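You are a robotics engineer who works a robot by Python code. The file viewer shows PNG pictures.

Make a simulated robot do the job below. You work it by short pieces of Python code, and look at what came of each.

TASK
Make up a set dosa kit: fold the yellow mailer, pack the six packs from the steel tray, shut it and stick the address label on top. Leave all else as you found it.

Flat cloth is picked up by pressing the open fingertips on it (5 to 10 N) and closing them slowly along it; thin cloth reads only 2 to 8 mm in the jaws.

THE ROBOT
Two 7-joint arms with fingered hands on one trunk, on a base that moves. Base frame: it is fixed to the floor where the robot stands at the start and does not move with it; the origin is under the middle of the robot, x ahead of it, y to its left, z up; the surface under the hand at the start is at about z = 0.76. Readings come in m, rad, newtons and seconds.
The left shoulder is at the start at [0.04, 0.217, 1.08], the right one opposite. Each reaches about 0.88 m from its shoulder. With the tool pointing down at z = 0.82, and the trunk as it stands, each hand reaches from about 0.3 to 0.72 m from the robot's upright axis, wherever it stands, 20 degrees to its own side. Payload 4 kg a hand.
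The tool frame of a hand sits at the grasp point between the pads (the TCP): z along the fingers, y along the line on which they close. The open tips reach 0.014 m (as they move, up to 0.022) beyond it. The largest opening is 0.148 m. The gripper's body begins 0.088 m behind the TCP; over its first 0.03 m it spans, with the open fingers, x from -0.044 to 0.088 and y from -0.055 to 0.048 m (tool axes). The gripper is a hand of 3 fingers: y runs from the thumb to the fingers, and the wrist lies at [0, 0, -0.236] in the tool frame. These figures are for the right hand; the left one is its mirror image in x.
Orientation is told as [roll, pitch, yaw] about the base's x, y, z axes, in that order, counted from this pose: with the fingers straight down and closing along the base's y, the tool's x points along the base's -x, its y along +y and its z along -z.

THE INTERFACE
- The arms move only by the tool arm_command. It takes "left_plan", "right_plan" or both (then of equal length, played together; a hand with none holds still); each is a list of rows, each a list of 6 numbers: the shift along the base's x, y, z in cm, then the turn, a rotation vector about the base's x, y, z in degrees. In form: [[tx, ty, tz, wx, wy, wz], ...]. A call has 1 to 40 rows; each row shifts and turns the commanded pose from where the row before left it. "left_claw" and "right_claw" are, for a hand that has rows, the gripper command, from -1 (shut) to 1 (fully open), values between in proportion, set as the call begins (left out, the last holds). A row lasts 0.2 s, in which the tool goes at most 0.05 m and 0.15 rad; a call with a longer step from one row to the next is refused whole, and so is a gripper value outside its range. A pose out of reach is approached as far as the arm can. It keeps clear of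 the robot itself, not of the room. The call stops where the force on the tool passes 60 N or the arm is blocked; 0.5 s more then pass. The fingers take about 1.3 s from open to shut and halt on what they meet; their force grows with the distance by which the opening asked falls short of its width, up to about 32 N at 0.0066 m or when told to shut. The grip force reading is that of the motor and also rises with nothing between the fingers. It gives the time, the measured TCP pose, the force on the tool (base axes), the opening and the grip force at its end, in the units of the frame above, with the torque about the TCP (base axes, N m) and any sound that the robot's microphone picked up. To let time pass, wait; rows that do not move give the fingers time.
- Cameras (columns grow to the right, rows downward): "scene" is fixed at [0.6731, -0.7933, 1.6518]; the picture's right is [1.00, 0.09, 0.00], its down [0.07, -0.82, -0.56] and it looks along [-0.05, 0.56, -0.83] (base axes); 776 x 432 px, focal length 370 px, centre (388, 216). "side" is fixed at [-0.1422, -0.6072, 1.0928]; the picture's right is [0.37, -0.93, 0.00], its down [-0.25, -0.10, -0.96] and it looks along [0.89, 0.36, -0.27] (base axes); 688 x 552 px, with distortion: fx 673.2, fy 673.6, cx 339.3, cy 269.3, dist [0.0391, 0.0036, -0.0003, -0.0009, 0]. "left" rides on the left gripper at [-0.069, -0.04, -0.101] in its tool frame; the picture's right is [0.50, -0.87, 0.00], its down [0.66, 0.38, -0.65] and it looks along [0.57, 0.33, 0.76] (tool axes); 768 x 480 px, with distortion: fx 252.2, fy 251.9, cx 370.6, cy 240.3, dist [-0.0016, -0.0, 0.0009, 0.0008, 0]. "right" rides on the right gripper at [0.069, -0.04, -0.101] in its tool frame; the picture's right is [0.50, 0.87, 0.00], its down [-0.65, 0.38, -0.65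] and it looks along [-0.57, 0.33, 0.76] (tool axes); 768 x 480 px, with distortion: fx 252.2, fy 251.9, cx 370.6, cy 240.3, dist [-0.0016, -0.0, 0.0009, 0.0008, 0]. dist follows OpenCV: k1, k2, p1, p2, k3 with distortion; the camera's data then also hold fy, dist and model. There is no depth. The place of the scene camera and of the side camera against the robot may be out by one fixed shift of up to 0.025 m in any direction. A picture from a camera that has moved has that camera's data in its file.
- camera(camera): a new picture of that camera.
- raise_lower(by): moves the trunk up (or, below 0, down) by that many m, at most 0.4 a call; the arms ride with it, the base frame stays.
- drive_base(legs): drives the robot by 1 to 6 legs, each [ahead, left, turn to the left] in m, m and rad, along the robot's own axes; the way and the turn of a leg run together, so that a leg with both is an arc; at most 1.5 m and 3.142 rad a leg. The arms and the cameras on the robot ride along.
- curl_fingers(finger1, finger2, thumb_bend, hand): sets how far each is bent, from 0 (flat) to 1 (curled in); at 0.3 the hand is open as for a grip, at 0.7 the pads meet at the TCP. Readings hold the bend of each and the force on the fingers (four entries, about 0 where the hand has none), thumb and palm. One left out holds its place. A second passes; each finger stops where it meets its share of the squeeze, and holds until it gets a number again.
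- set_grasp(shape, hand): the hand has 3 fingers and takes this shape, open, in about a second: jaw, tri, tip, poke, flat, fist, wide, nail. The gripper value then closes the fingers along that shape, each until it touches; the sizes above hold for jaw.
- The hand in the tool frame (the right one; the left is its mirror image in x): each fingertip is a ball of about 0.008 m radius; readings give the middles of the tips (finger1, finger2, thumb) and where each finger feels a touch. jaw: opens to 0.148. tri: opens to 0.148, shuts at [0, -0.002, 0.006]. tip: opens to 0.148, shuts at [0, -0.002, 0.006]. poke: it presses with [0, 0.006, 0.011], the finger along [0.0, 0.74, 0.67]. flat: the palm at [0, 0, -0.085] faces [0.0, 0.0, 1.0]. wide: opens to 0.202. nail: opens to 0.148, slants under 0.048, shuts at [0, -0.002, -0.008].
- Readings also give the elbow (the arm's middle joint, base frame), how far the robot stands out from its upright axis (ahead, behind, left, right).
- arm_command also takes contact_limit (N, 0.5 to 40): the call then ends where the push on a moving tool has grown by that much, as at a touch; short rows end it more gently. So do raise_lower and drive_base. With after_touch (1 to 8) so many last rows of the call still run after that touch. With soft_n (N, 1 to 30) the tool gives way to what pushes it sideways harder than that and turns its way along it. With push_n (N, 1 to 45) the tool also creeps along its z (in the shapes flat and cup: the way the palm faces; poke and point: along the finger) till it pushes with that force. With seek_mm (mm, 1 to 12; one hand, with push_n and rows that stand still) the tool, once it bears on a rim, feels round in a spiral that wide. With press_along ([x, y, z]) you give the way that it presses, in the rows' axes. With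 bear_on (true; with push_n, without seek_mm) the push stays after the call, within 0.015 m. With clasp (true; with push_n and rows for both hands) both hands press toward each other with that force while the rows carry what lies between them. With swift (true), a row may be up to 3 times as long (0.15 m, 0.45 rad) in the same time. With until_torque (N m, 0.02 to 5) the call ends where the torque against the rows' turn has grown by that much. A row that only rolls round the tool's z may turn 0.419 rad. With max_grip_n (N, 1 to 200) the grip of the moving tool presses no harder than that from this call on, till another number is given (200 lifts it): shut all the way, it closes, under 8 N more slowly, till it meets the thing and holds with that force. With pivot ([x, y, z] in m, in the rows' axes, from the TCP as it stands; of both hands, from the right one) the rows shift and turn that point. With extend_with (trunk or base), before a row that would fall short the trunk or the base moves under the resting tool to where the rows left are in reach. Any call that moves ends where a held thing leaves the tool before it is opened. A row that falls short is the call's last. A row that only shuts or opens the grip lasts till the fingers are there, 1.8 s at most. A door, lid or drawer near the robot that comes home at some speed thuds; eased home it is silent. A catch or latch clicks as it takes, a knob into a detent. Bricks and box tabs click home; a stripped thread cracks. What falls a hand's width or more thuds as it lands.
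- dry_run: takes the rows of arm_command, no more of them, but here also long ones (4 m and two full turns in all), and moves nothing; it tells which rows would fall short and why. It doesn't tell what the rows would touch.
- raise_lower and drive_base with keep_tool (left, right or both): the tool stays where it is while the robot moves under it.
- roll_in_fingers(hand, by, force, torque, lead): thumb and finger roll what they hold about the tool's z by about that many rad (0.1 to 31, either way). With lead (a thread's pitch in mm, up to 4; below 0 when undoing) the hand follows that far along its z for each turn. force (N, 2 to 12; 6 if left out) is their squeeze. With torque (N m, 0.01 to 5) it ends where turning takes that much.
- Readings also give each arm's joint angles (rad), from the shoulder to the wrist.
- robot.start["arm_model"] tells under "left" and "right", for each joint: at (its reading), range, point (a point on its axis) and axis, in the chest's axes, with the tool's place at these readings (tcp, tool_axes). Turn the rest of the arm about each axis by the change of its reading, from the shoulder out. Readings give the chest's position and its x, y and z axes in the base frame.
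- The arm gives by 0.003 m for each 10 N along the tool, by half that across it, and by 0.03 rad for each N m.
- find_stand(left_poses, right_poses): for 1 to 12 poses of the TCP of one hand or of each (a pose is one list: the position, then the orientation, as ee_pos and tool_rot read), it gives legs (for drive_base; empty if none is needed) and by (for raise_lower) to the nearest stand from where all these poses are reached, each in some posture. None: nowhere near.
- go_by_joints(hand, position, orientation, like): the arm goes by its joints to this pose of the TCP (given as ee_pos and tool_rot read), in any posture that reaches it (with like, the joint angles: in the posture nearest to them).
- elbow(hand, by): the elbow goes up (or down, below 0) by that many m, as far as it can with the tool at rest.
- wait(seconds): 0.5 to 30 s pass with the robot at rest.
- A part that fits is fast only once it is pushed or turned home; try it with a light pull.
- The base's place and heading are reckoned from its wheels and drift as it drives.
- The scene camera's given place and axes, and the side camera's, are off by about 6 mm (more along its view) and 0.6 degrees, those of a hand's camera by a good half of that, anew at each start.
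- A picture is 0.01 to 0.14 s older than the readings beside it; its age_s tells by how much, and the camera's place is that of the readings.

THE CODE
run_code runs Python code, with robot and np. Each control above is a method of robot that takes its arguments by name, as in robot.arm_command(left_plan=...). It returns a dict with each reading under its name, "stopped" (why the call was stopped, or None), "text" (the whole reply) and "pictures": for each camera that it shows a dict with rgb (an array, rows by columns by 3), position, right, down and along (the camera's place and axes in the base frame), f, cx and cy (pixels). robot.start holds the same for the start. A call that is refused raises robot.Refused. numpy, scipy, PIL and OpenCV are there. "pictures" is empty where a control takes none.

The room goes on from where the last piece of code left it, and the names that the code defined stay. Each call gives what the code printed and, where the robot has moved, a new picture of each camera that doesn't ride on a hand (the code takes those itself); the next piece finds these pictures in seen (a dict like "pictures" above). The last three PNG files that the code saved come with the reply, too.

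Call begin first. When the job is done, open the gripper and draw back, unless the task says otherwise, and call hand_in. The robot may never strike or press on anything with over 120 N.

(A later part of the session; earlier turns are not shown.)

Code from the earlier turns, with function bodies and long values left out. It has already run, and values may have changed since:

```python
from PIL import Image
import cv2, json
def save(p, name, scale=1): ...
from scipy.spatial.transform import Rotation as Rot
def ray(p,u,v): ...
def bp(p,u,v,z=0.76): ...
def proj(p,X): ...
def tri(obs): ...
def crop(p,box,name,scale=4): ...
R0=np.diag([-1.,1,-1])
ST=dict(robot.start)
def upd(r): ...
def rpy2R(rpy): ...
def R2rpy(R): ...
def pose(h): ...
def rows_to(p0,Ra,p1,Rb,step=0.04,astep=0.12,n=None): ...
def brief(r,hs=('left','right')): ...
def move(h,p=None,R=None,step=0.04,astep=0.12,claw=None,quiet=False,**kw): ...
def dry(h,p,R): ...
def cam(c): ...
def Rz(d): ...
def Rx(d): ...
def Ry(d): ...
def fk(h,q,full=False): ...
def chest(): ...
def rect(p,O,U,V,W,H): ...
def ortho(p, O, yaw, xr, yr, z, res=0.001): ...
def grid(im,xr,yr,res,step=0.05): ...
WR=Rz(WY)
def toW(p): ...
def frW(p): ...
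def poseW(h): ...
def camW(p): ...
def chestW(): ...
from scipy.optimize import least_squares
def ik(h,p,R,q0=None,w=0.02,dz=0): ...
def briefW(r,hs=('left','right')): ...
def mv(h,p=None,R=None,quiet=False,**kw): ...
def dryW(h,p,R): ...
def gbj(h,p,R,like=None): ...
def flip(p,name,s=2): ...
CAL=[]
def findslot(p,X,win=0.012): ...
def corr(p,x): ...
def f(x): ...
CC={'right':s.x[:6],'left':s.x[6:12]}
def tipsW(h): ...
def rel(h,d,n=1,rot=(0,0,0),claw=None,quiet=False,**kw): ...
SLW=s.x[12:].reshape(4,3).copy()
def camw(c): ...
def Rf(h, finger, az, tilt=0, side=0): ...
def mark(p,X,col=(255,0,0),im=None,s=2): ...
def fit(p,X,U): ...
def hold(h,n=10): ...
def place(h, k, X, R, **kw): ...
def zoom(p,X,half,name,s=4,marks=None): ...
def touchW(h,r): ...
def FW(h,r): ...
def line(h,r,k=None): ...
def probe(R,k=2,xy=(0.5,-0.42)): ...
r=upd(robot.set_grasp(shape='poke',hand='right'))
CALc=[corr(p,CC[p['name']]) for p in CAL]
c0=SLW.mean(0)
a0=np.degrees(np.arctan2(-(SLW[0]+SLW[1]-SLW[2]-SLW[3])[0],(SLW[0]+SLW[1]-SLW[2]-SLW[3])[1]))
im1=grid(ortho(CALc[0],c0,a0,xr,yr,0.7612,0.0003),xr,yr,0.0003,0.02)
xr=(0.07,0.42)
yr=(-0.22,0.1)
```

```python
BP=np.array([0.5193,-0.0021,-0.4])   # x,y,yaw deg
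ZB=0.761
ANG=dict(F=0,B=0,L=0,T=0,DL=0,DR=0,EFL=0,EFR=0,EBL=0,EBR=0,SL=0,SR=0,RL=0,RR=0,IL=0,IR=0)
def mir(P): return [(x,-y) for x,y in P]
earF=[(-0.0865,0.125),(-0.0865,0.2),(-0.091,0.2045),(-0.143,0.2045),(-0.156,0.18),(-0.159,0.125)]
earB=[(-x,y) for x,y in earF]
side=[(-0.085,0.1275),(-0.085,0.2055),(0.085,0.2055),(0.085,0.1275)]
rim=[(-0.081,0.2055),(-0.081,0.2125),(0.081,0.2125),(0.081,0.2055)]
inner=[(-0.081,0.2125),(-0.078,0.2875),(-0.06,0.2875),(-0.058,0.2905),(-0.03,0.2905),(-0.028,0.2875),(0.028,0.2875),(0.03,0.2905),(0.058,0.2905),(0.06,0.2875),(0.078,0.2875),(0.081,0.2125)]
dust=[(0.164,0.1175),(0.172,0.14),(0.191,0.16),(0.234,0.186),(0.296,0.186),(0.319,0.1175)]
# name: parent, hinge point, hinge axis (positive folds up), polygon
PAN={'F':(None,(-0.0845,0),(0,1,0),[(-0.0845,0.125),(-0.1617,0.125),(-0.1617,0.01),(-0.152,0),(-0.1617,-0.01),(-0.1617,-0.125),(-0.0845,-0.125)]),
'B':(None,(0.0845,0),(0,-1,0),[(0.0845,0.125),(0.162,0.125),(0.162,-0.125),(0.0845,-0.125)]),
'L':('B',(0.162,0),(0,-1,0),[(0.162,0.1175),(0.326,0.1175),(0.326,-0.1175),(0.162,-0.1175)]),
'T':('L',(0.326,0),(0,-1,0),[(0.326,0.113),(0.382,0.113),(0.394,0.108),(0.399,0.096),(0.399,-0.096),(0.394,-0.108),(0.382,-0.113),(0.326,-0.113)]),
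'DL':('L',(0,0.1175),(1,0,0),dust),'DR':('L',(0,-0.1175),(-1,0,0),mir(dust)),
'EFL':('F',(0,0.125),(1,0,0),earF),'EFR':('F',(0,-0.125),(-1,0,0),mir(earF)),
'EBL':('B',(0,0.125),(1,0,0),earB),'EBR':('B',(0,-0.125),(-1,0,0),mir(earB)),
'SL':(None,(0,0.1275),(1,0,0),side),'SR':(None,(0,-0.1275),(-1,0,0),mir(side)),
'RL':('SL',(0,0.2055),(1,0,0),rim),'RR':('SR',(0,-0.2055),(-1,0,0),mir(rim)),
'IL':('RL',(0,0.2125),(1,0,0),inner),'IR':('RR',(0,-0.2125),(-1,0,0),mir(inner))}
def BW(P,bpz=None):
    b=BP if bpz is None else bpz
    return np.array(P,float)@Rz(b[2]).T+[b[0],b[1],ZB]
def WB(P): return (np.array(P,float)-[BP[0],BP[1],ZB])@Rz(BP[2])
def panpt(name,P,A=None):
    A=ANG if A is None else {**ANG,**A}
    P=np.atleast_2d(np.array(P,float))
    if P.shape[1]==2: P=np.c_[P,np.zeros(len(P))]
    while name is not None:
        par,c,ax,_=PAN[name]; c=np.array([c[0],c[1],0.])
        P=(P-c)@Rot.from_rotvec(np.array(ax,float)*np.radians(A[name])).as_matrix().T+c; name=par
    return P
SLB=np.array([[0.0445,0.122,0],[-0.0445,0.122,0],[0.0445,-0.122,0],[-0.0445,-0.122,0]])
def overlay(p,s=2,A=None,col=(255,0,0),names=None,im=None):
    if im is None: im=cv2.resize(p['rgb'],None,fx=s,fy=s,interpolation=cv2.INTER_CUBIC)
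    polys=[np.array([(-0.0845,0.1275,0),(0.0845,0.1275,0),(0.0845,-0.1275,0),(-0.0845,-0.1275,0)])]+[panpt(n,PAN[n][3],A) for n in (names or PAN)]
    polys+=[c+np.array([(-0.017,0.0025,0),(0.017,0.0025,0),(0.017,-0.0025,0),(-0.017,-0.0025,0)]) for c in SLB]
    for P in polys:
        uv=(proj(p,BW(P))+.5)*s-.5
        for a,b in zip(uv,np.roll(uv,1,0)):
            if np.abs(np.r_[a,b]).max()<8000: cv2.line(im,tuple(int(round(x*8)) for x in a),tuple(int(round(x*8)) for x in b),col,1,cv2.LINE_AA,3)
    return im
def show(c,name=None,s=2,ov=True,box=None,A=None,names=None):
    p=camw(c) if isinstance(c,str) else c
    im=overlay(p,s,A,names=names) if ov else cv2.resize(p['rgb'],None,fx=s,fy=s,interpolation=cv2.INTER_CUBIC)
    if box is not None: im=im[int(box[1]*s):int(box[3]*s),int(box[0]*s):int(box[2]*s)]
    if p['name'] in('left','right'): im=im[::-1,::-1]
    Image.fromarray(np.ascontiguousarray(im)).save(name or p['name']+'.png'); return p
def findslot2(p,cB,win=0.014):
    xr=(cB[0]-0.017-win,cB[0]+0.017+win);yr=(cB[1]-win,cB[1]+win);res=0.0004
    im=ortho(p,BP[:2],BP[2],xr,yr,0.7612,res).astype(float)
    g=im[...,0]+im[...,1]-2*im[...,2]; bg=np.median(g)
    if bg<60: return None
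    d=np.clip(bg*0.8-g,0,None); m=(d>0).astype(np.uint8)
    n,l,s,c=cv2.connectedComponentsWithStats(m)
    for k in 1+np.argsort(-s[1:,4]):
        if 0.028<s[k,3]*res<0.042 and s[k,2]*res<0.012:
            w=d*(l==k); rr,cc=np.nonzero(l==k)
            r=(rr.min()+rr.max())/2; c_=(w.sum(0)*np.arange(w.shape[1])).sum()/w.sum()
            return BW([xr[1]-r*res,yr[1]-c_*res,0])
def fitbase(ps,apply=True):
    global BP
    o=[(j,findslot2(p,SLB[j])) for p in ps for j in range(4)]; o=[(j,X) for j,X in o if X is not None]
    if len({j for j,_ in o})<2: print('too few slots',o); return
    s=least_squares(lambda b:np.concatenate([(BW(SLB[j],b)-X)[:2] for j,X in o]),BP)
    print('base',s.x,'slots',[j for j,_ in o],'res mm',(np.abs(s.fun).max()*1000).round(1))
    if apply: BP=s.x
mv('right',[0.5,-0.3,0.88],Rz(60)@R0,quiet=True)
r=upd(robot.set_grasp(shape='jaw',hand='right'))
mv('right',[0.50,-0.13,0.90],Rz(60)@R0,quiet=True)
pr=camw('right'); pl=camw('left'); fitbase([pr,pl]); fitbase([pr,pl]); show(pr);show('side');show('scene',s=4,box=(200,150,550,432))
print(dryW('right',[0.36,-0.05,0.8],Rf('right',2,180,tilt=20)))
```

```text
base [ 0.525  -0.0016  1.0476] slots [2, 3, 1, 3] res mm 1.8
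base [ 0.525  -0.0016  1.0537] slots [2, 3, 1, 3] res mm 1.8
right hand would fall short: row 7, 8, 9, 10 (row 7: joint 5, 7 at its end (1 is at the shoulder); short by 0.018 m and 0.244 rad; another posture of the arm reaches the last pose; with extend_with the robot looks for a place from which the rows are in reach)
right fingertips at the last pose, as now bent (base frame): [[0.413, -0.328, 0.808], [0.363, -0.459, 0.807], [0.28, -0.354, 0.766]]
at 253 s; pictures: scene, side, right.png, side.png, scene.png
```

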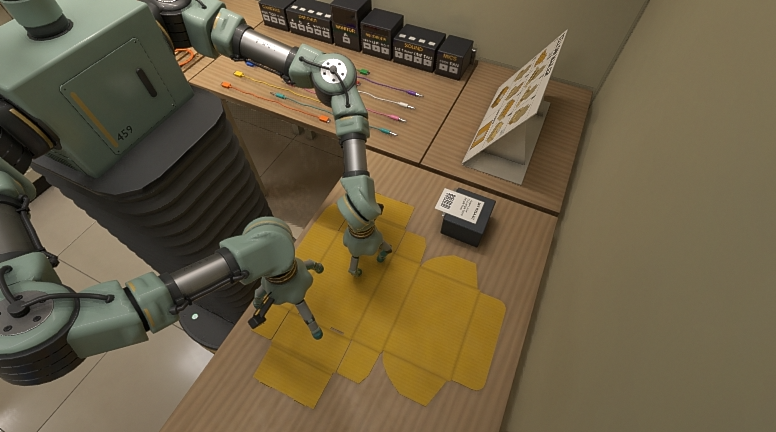

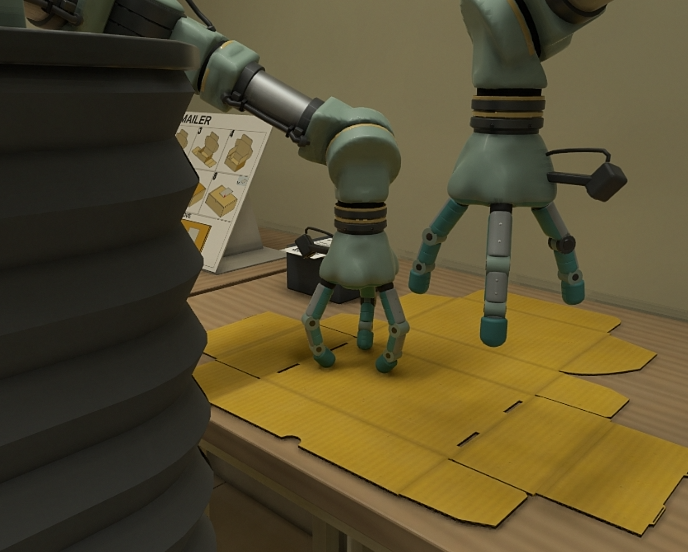

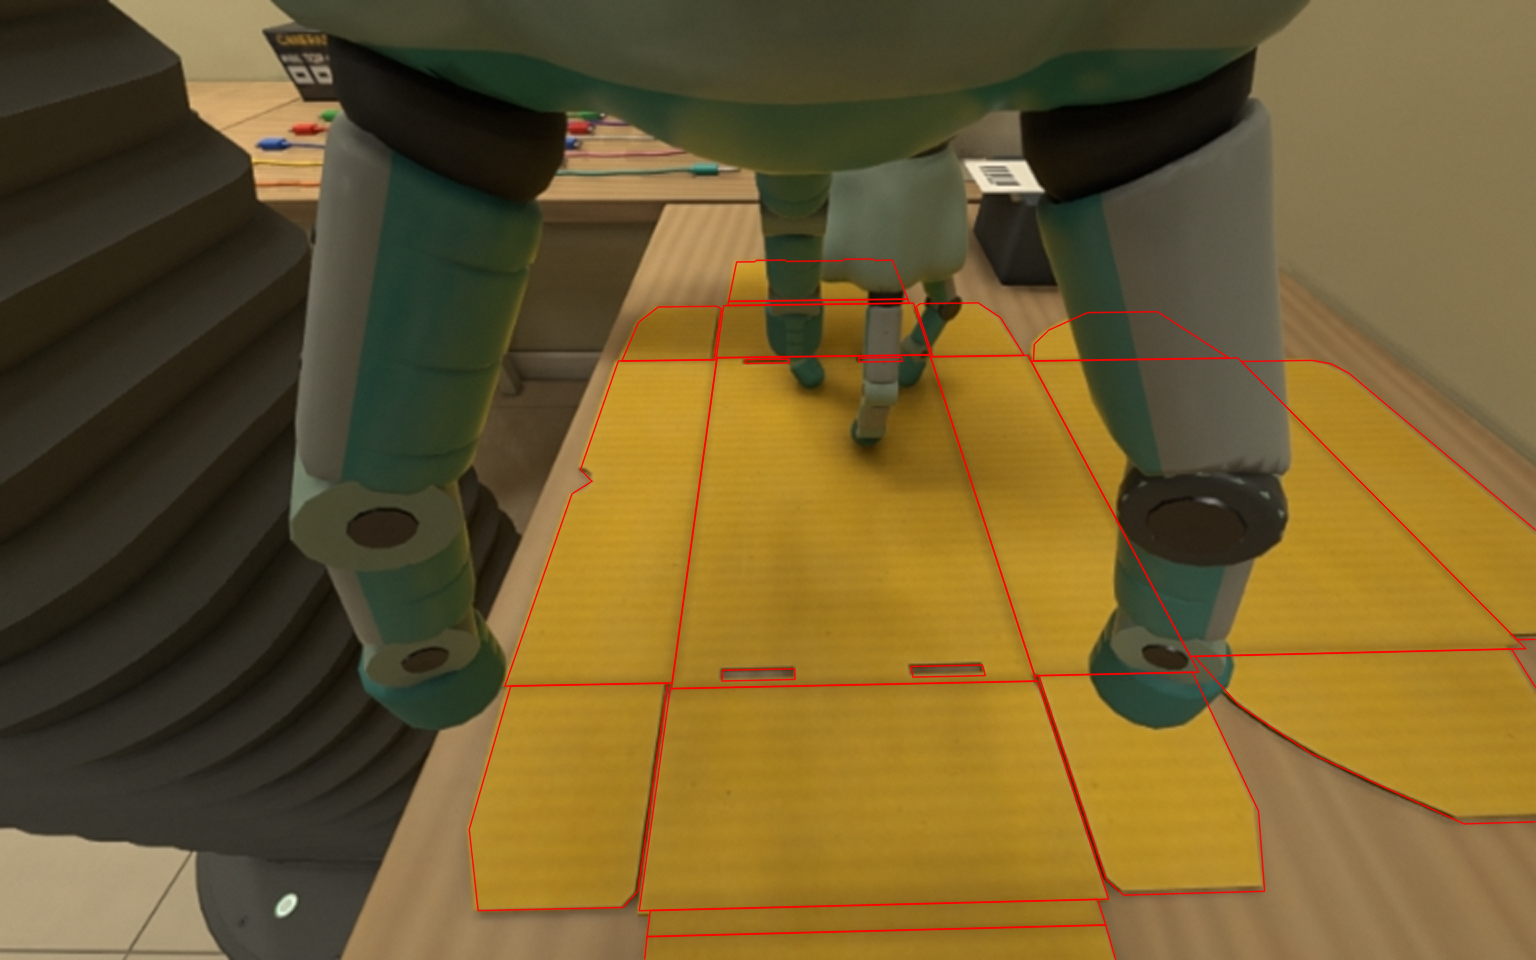

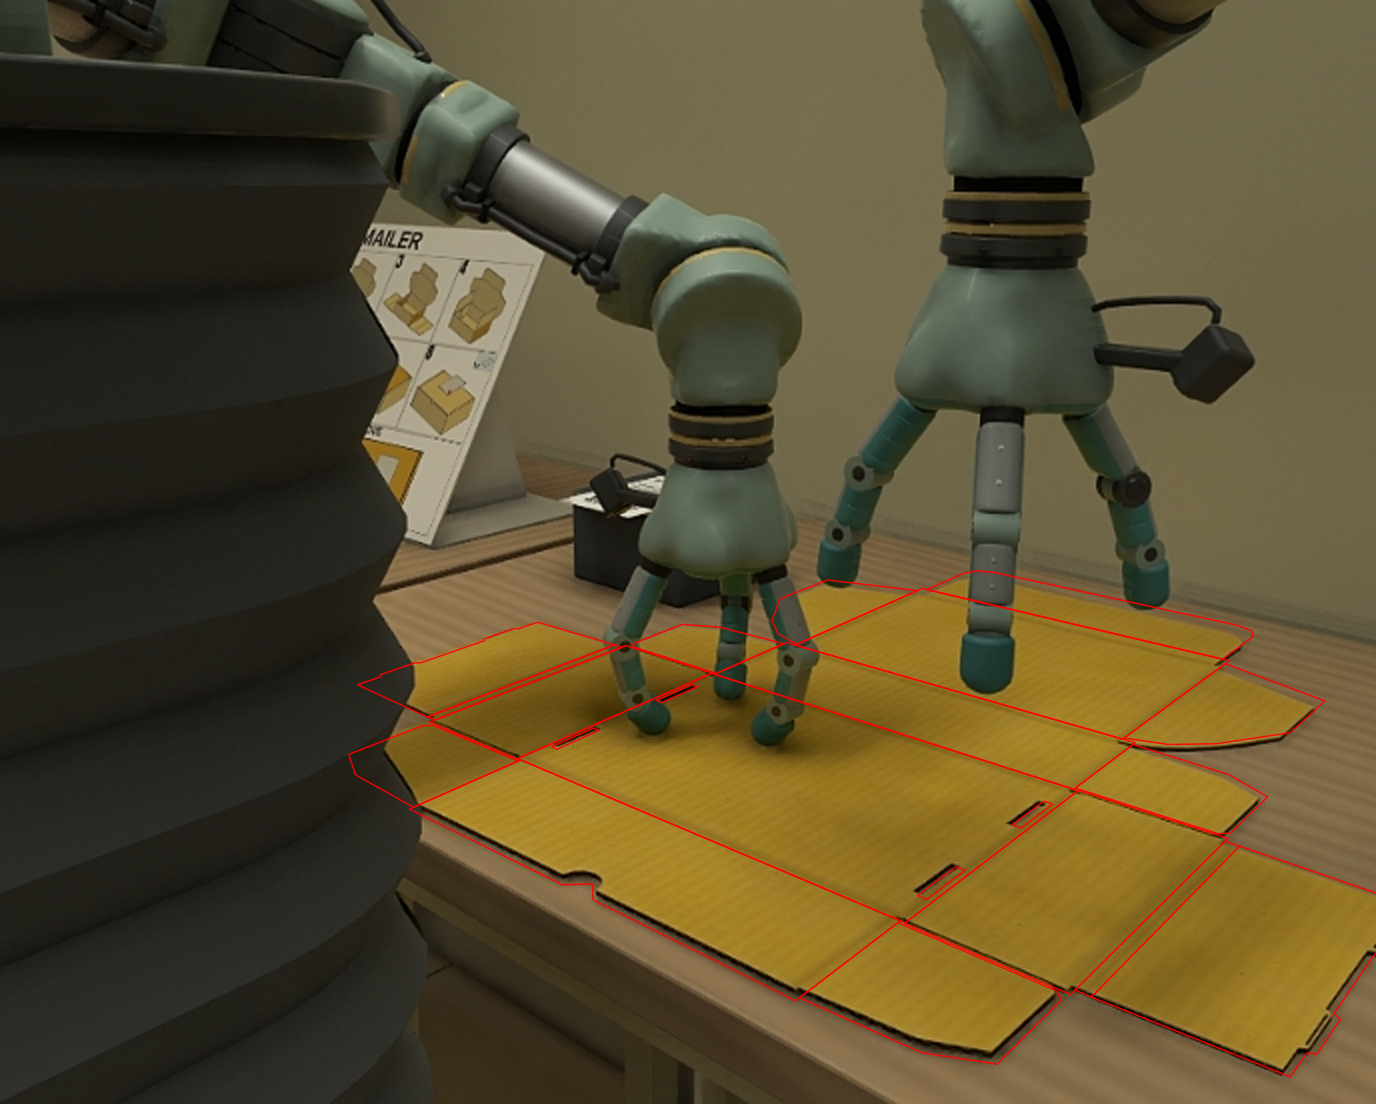

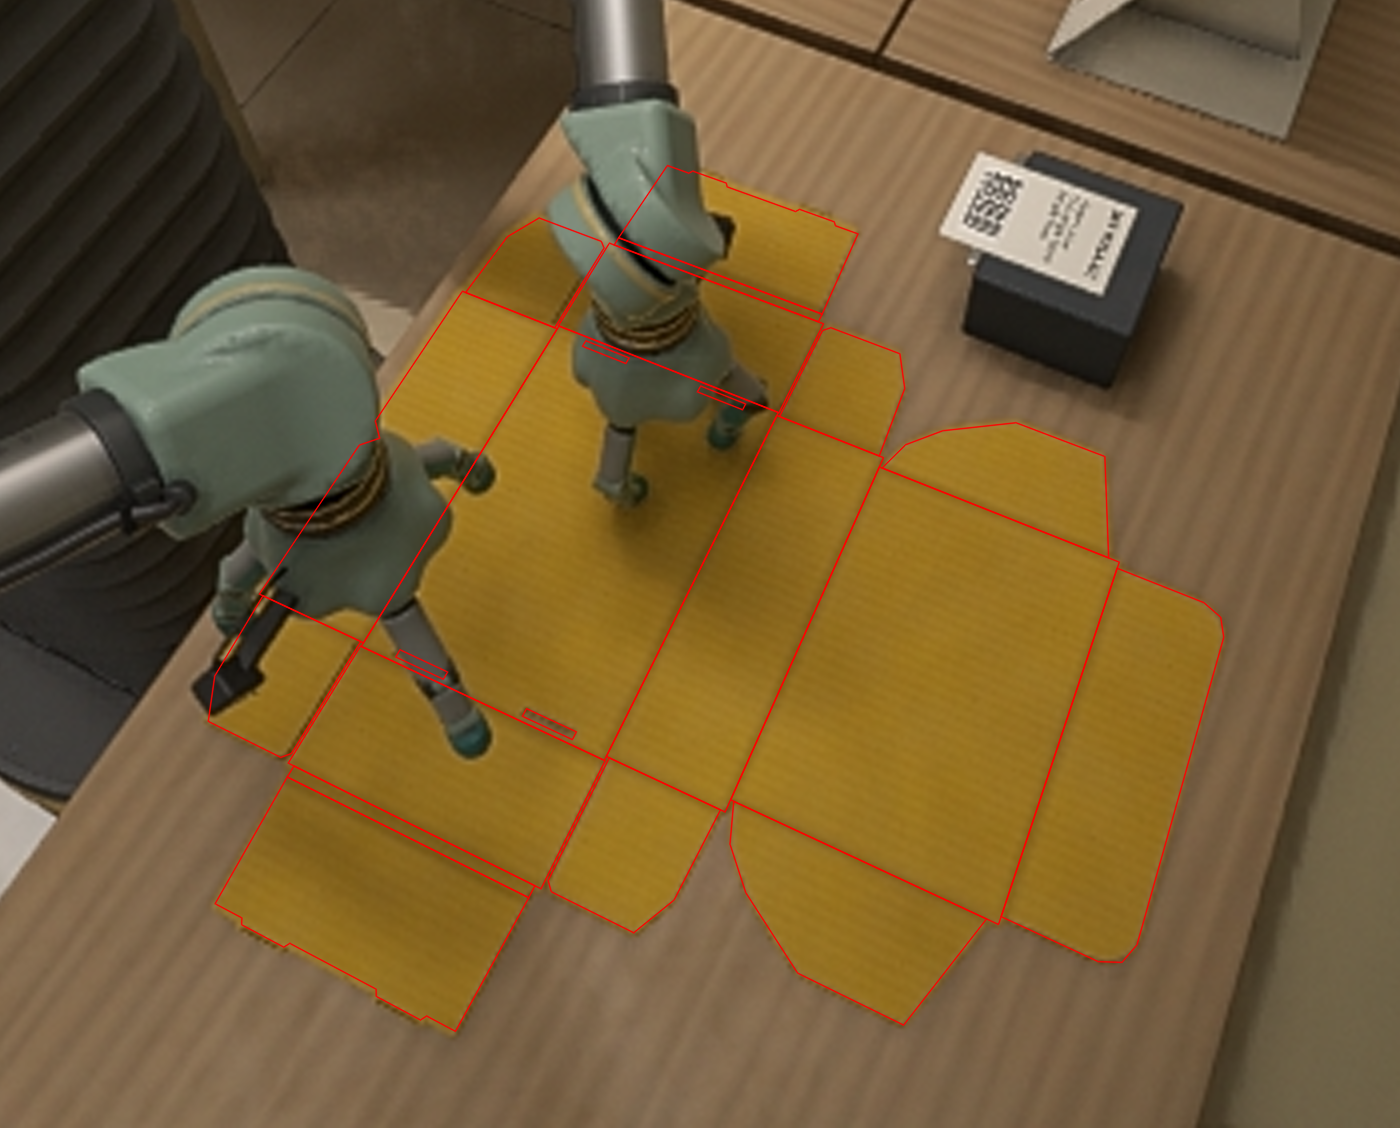

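```python
YR={'right':(-45,315),'left':(-135,225)}
def yt(h,R):
    z=R[:,2]; ax=np.cross([0,0,-1.],z); s=np.linalg.norm(ax); v=ax/s*np.arctan2(s,-z[2]) if s>1e-9 else np.zeros(3)
    M=Rot.from_rotvec(-v).as_matrix()@R@R0; y=np.degrees(np.arctan2(M[1,0],M[0,0]))
    y=(y-YR[h][0])%360+YR[h][0]; return y,v
def fromyt(y,v): return Rot.from_rotvec(v).as_matrix()@Rz(y)@R0
def dens(h,way,step=0.03,astep=0.12,start=None):
    p0,Ra=poseW(h) if start is None else start; out=[]
    for p1,Rb in way:
        p1=p0 if p1 is None else np.array(p1,float); Rb=Ra if Rb is None else Rb
        y0,v0=yt(h,Ra);y1,v1=yt(h,Rb)
        n=max(1,int(np.ceil(max(np.linalg.norm(p1-p0)/step,(abs(np.radians(y1-y0))+np.linalg.norm(v1-v0))/astep))))
        for i in range(1,n+1):
            t=i/n; out.append((p0+(p1-p0)*t,fromyt(y0+(y1-y0)*t,v0+(v1-v0)*t)))
        p0,Ra=p1,Rb
    return out
def torows(h,ps,start=None):
    p0,Ra=poseW(h) if start is None else start; rows=[]
    for p1,Rb in ps:
        rows.append([float(x) for x in np.r_[WR@(p1-p0)*100,WR@np.degrees(Rot.from_matrix(Rb@Ra.T).as_rotvec())]]); p0,Ra=p1,Rb
    return rows
def check(h,way,start=None):
    ps=dens(h,way,0.05,0.2,start); rows=torows(h,ps)
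    if len(rows)>40:
        idx=np.linspace(0,len(ps)-1,40).round().astype(int); rows=torows(h,[ps[i] for i in idx])
    return robot.dry_run(**{h+'_plan':rows})['text'].split('\n')[0]
def go(h,way,step=0.03,astep=0.12,claw=None,quiet=True,chk=True,start=None,**kw):
    if chk:
        t=check(h,way)
        if 'every row' not in t: raise Exception(t)
    rows=torows(h,dens(h,way,step,astep,start),start)
    for i in range(0,len(rows),40):
        a={h+'_plan':rows[i:i+40]}
        if claw is not None:a[h+'_claw']=claw
        r=upd(robot.arm_command(**a,**kw))
        snd(r)
        if r['stopped']:
            if 'contact_limit' not in kw: print('STOP',r['stopped'])
            break
    if not quiet: briefW(r,(h,))
    return r
def snd(r):
    for l in r['text'].split('\n'):
        if any(w in l.lower() for w in('sound','click','thud','heard','microphone','crack')): print('   >>',l)
def TP(h,k,X,R): return (np.array(X,float)-R@np.array(ST[h+'_fingertips'][k]),R)
r=upd(robot.set_grasp(shape='poke',hand='right'))
Rp=Rf('right',2,180+BP[2],tilt=20)
X0=BW([-0.1617-0.012,-0.035,0])
go('right',[([0.40,-0.13,0.88],Rz(265)@R0),TP('right',2,X0+[0,0,0.04],Rp),TP('right',2,X0+[0,0,0.016],Rp)],quiet=False)
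print(ST['right_joint angles'],X0,tipsW('right'))
```

```text
t=263.6 stopped=None
  right W [ 0.3507 -0.0355  0.7825] rpy [ 19.9   0.1 -88.9] F [-0.2 -0.2 -0.3] w 0.0002 g 0.0 ff [0.0, 0.1, 0.0, 0.0, 0.0, 0.0]
  left_still pressing with: 12
  left_touch: [[-0.0327, 0.0188, 0.0156], [0.0337, 0.0186, 0.0151], [0.0003, -0.0415, 0.0155]]
  right joints allow a turn about the tool's z of: [4.014, -2.094]
[1.504, 0.03, -2.405, 2.164, -2.864, 1.443, -1.08] [ 0.352  -0.0398  0.761 ] [[ 0.3487 -0.019   0.8158]
 [ 0.3491 -0.0517  0.8158]
 [ 0.3527 -0.0358  0.7765]]
at 264 s; pictures: scene, side
```

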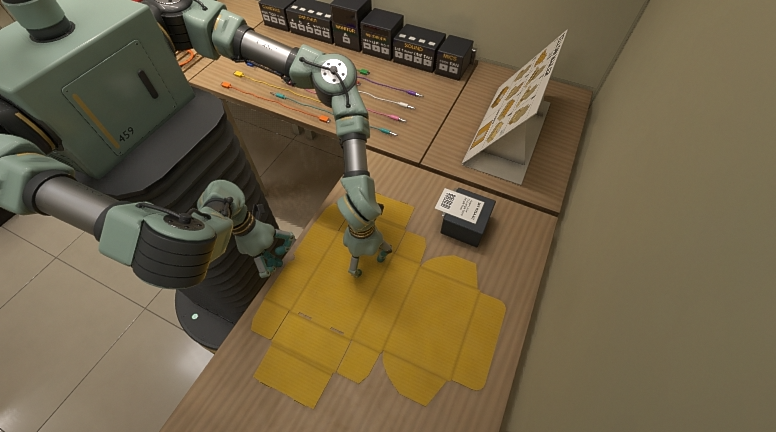

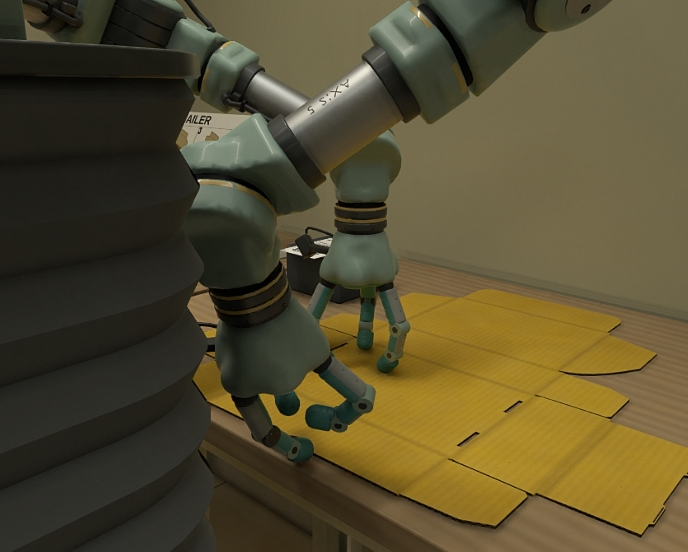

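```python
r=rel('right',[0,0,-0.012],n=12,contact_limit=1.5,quiet=True); line('right',r,2)
for i in range(10):
    r=rel('right',[0.0015,0,0],n=2,quiet=True); line('right',r,2)
    if FW('right',r)[0]<-3.5: break
for i in range(6):
    r=rel('right',[0.0003,0,0.002],n=2,quiet=True); line('right',r,2)
zoom(camw('side'),tipsW('right')[2],90,'d.png',5)
```

```text
tip [ 0.3527 -0.0375  0.7671] F [-0.4  0.3  0.5] ff [0.0, 0.1, 0.4, 0.0] touch [None, None, [0.3567, -0.0394, 0.7591]] stop []
tip [ 0.3526 -0.0372  0.769 ] F [-0.8  0.9  1.5] ff [0.0, 0.1, 1.1, 0.1] touch [None, None, [0.3573, -0.0383, 0.7606]]  []
tip [ 0.3544 -0.0368  0.7683] F [ 0.5 -0.2  0.9] ff [0.0, 0.1, 0.5, 0.1] touch [None, None, [0.3591, -0.0382, 0.7597]]  []
tip [ 0.3537 -0.0375  0.7684] F [-1.4 -0.1  2.1] ff [0.0, 0.1, 1.9, 0.0] touch [None, None, [0.3585, -0.0387, 0.7601]]  []
tip [ 0.3563 -0.0366  0.7686] F [-0.6 -1.4 -0.7] ff [0.0, 0.1, 0.1, 0.0] touch None  []
tip [ 0.3572 -0.0378  0.7692] F [-0.  -0.4  0.8] ff [0.0, 0.1, 0.9, 0.0] touch [None, None, [0.3629, -0.0378, 0.7627]]  []
tip [ 0.3587 -0.0392  0.769 ] F [-2.5 -0.7  0.8] ff [0.1, 0.0, 2.4, 0.1] touch [None, None, [0.3627, -0.0394, 0.7627]]  []
tip [ 0.3593 -0.0389  0.7689] F [-5.5 -1.1  4.3] ff [0.0, 0.1, 7.0, 0.0] touch [None, None, [0.3639, -0.0391, 0.7633]]  []
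tip [ 0.3603 -0.0374  0.7694] F [-4.4 -0.8  1. ] ff [0.0, 0.0, 5.0, 0.0] touch [None, None, [0.3639, -0.0374, 0.7615]]  []
tip [ 0.3595 -0.0393  0.7717] F [-4.2 -1.3 -0.5] ff [0.0, 0.0, 4.7, 0.0] touch [None, None, [0.3645, -0.0389, 0.7632]]  []
tip [ 0.3601 -0.0393  0.7739] F [-6.1 -2.2 -1. ] ff [0.0, 0.0, 5.1, 0.0] touch [None, None, [0.3644, -0.0395, 0.7655]]  []
tip [ 0.3626 -0.0382  0.7765] F [-4.8 -0.4 -0.5] ff [0.0, 0.1, 4.5, 0.0] touch [None, None, [0.3664, -0.0378, 0.7672]]  []
tip [ 0.362  -0.0381  0.7785] F [-4.1  0.1 -1.2] ff [0.0, 0.0, 4.2, 0.0] touch [None, None, [0.3659, -0.0373, 0.7698]]  []
tip [ 0.3634 -0.039   0.7811] F [-0.7 -0.1 -0.4] ff [0.0, 0.0, 0.0, 0.0] touch None  []
at 279 s; pictures: scene, side, d.png
```

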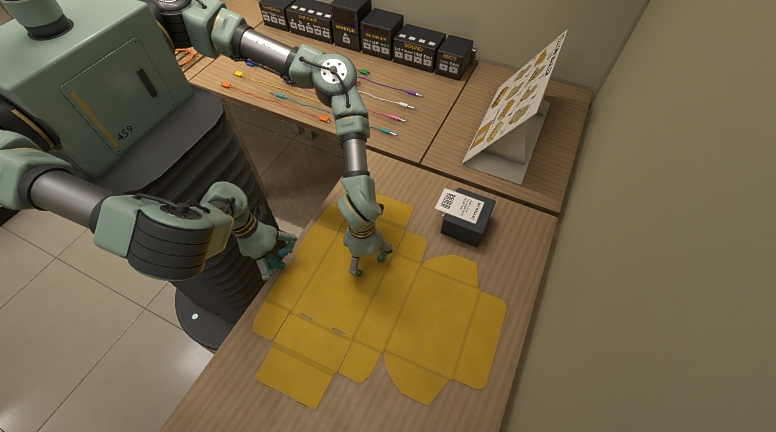

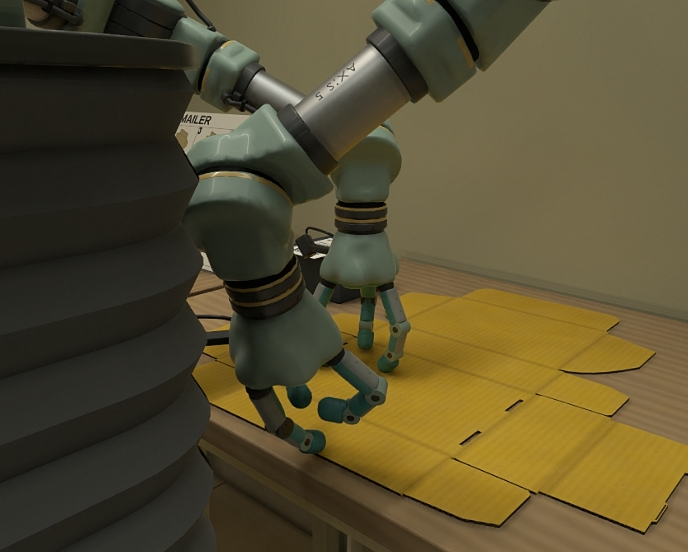

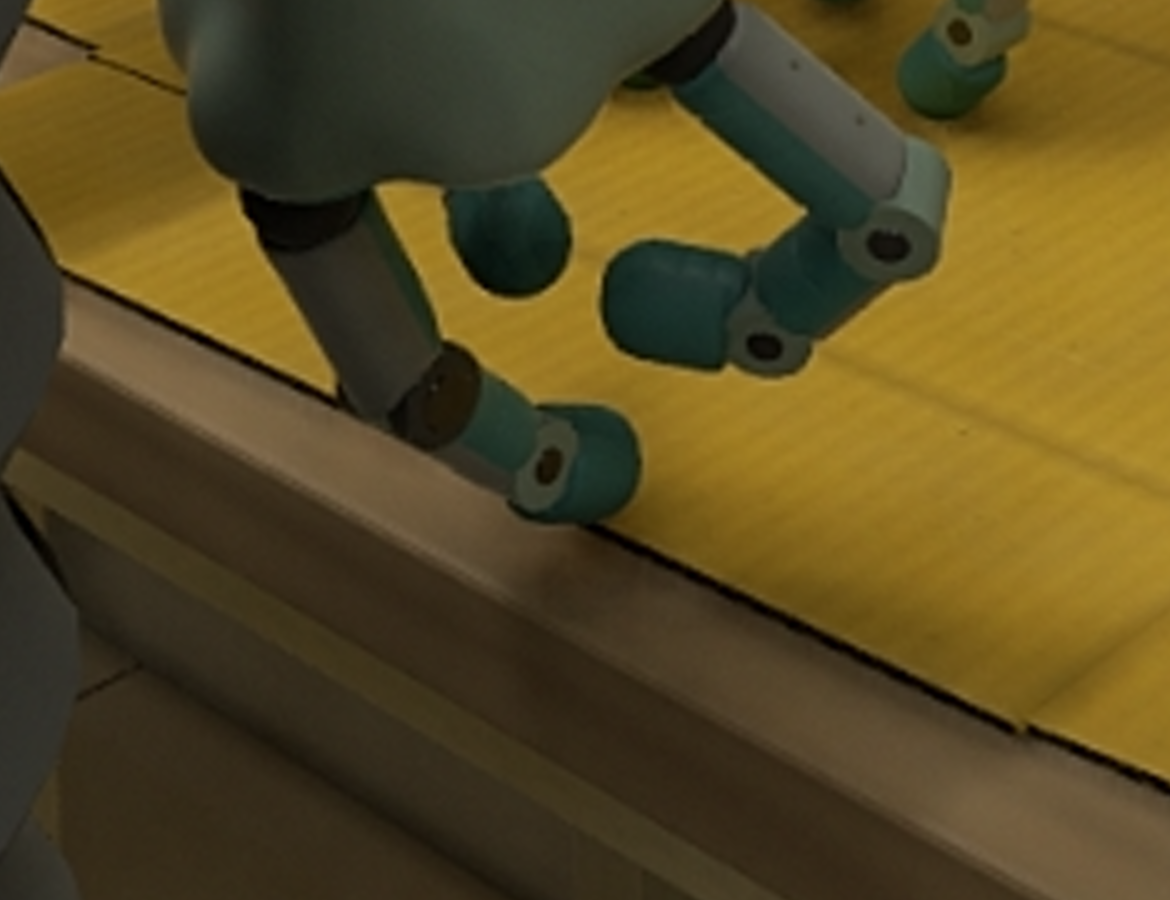

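```python
r=hold('left',28)
pl=camw('left'); fitbase([pl,camw('right')],apply=False)
X0=BW([-0.1617-0.008,-0.04,0]); X0[0]=0.356
go('right',[TP('right',2,X0+[0,0,0.02],Rp),TP('right',2,X0+[0,0,0.012],Rp)])
r=rel('right',[0,0,-0.008],n=8,contact_limit=2,quiet=True); line('right',r,2)
def engage(h,k,d,fmax=5,n=14):
    d=np.array(d,float)
    for i in range(n):
        r=rel(h,d*0.0012,n=1,quiet=True); 
        f=-FW(h,r)@d
        line(h,r,k)
        if f>fmax: return r
    return None
r=engage('right',2,[1,0,0],5.5)
```

```text
t=280.7 stopped=None
  left W [0.5485 0.0692 0.7786] rpy [  0.3  -0.1 119.8] F [-0.8  1.2 28.5] w 0.0588 g 0.0 ff [14.7, 9.9, 0.0, 0.0, 3.8, 0.0]
  left_mean force: [0.45, 0.22, 24.51]
  left_still pressing with: 28
  left_touch: [[-0.0333, 0.0186, 0.0146], [0.0331, 0.0185, 0.0149], [-0.0005, -0.0404, 0.0156]]
  right_mean force: [-0.06, 0.18, -0.18]
  left joints allow a turn about the tool's z of: [4.189, -2.269]
base [ 0.5275 -0.0011  1.4438] slots [1, 3, 2, 3] res mm 2.3
tip [ 0.3572 -0.0432  0.7672] F [0.  0.2 1.3] ff [0.0, 0.0, 0.8, 0.0] touch [None, None, [0.3622, -0.0451, 0.7593]] stop []
tip [ 0.3576 -0.0435  0.769 ] F [-0.4  0.3  2.4] ff [0.0, 0.0, 2.2, 0.0] touch [None, None, [0.3618, -0.0448, 0.7604]]  []
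tip [ 0.3591 -0.0455  0.7683] F [-0.5 -0.2  3.7] ff [0.0, 0.0, 3.8, 0.0] touch [None, None, [0.3638, -0.0468, 0.7601]]  []
tip [ 0.3613 -0.0439  0.7679] F [-1.3 -2.   3.6] ff [0.1, 0.0, 4.3, 0.0] touch [None, None, [0.3665, -0.0447, 0.7593]]  []
tip [ 0.3605 -0.0452  0.7672] F [-2.   0.8  2.2] ff [0.1, 0.0, 3.5, 0.1] touch [None, None, [0.3665, -0.046, 0.7595]]  []
tip [ 0.3617 -0.0455  0.7676] F [-3.7 -0.4  3.8] ff [0.0, 0.1, 5.0, 0.0] touch [None, None, [0.3652, -0.0462, 0.7595]]  []
tip [ 0.3609 -0.045   0.7688] F [-3.8  0.4  3.1] ff [0.0, 0.0, 5.2, 0.0] touch [None, None, [0.3655, -0.0451, 0.7622]]  []
tip [ 0.361  -0.0452  0.7676] F [-7.1 -0.8  3.8] ff [0.0, 0.0, 7.0, 0.0] touch [None, None, [0.3647, -0.0449, 0.762]]  []
at 290 s; pictures: scene, side
```

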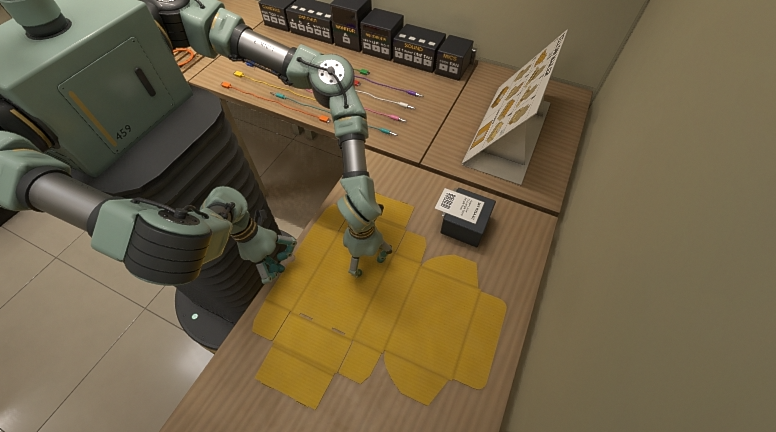

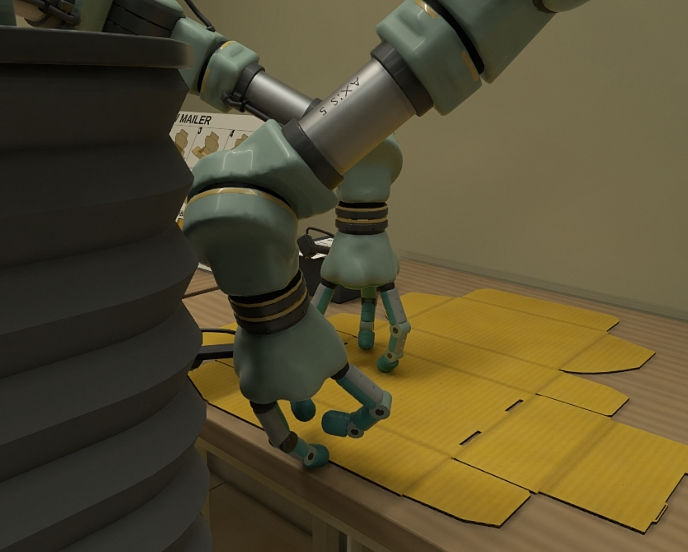

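```python
BP=np.array([0.5275,-0.0011,1.44])
def relpath(h,pts,**kw):
    pts=np.array(pts,float); d=np.diff(np.vstack([np.zeros(3),pts]),axis=0)
    rows=[[float(x) for x in np.r_[WR@v*100,0,0,0]] for v in d]
    r=upd(robot.arm_command(**{h+'_plan':rows},**kw)); snd(r); return r
u=Rz(BP[2])@[1,0,0]; Z=np.array([0,0,1.])
Rr=0.0728
pts=[u*Rr*(1-np.cos(t))+Z*(Rr*np.sin(t)+0.001) for t in np.radians(np.arange(1,11)*6.5)]
r=relpath('right',pts); line('right',r,2)
show('side',ov=False)
```

```text
tip [ 0.408  -0.0438  0.8346] F [ 0.1 -0.9  0.6] ff [0.1, 0.0, 0.0, 0.1] touch None  []
at 293 s; pictures: scene, side, side.png
```

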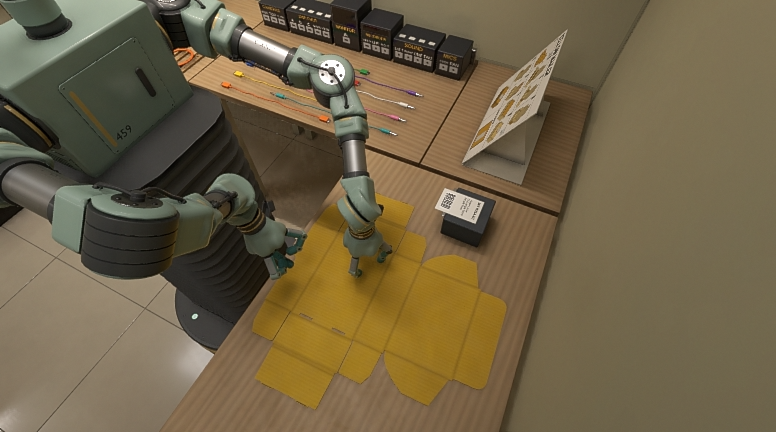

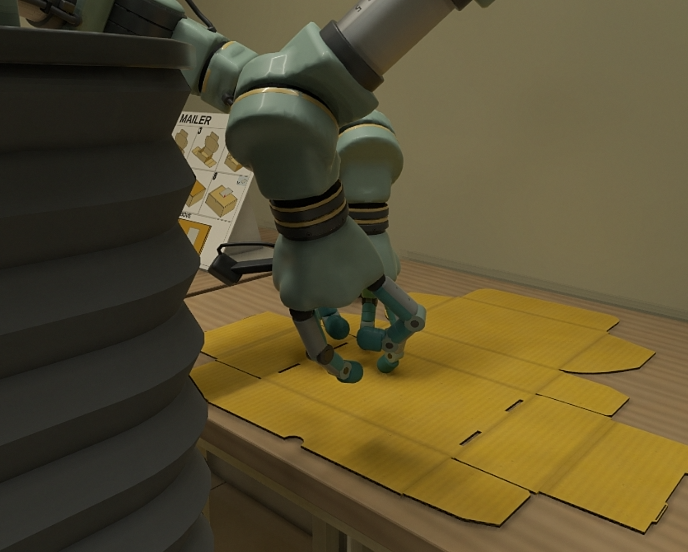

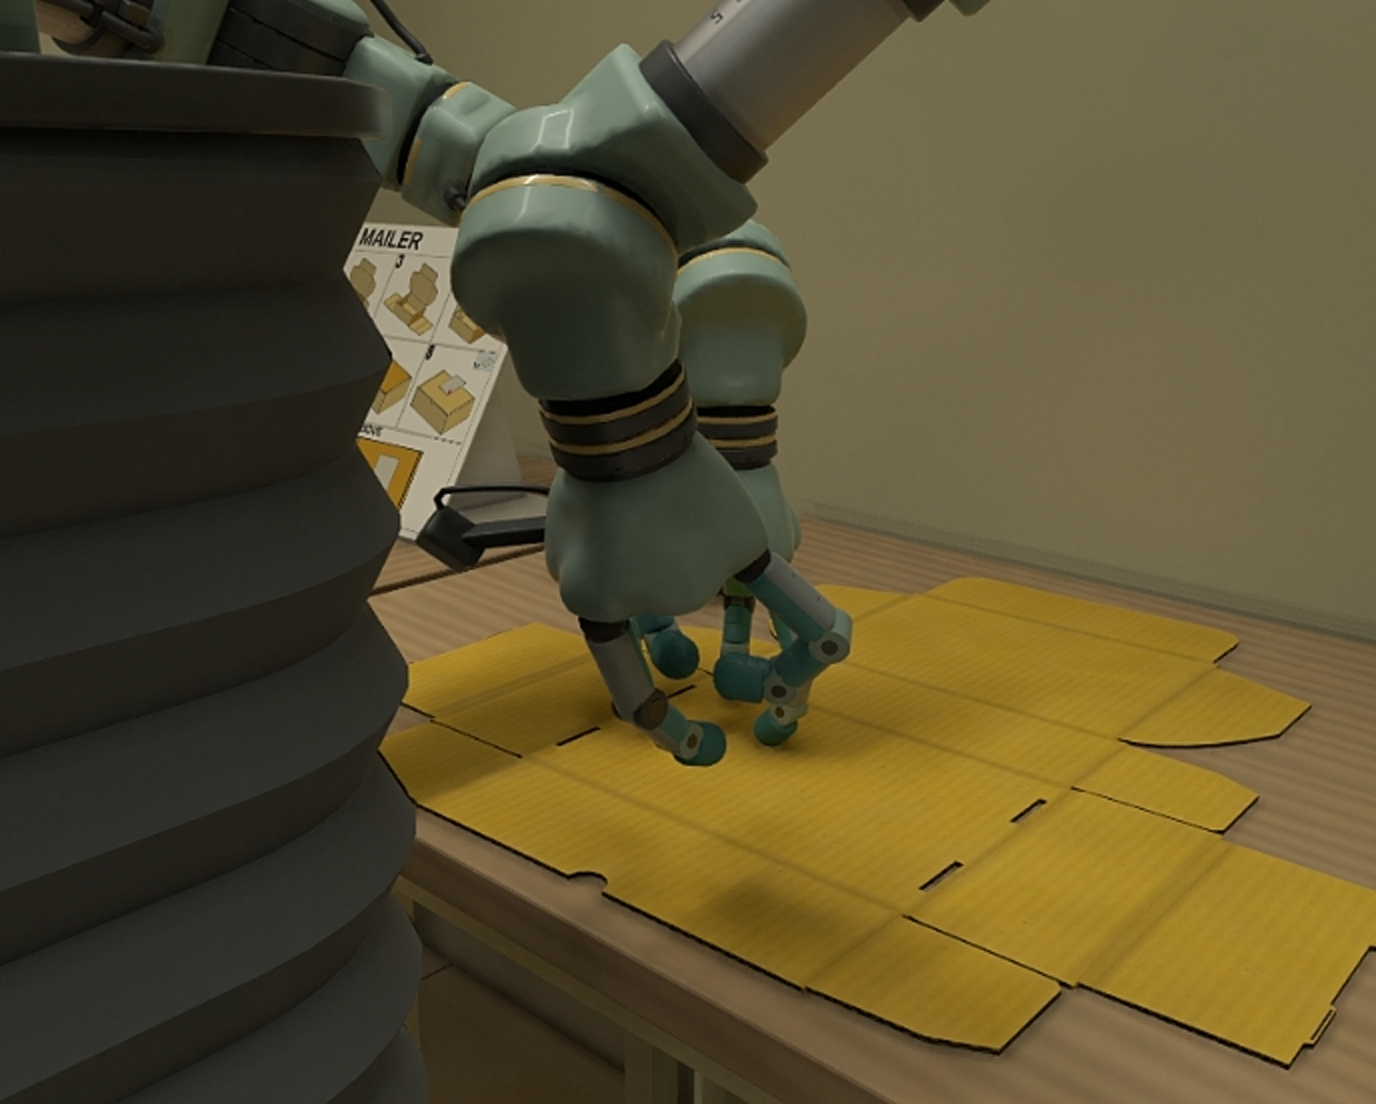

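```python
go('right',[([0.38,-0.16,0.88],Rz(260)@R0)])
r=rel('left',[0,0,0],n=4,push_n=9,press_along=[0,0,-1],quiet=True)
r=rel('left',[-0.052,0,0],n=13,rot=(0,0,-1.4),push_n=9,press_along=[0,0,-1])
r=hold('left',18)
BP=BP+[-0.052,0,-1.4]
pl=camw('left'); pr=camw('right'); fitbase([pl,pr]); show('side'); show(pr)
```

```text
t=299.5 stopped=None
  left W [0.4984 0.0701 0.7787] rpy [ -0.2  -0.1 118.5] F [ 4.2 -0.7  9.3] w 0.0599 g 0.1 ff [6.0, 2.9, 0.0, 0.0, 0.0, 0.1]
  left_touch: [[-0.0346, 0.0192, 0.0148], [0.0341, 0.0204, 0.0156], None]
  left joints allow a turn about the tool's z of: [4.363, -2.094]
t=301.0 stopped=None
  left W [0.4985 0.0699 0.7782] rpy [  0.1   0.  118.7] F [ 1.1 -0.2 16.5] w 0.0599 g 0.1 ff [10.2, 6.8, 0.1, 0.0, 0.7, 0.1]
  left_mean force: [1.96, -0.8, 16.06]
  left_still pressing with: 18
  left_touch: [[-0.0339, 0.0211, 0.0153], [0.0328, 0.018, 0.0152], [0.0003, -0.0411, 0.015]]
  right_mean force: [0.23, -0.08, -0.03]
  left joints allow a turn about the tool's z of: [4.363, -2.094]
too few slots []
at 301 s; pictures: scene, side, side.png, right.png
```

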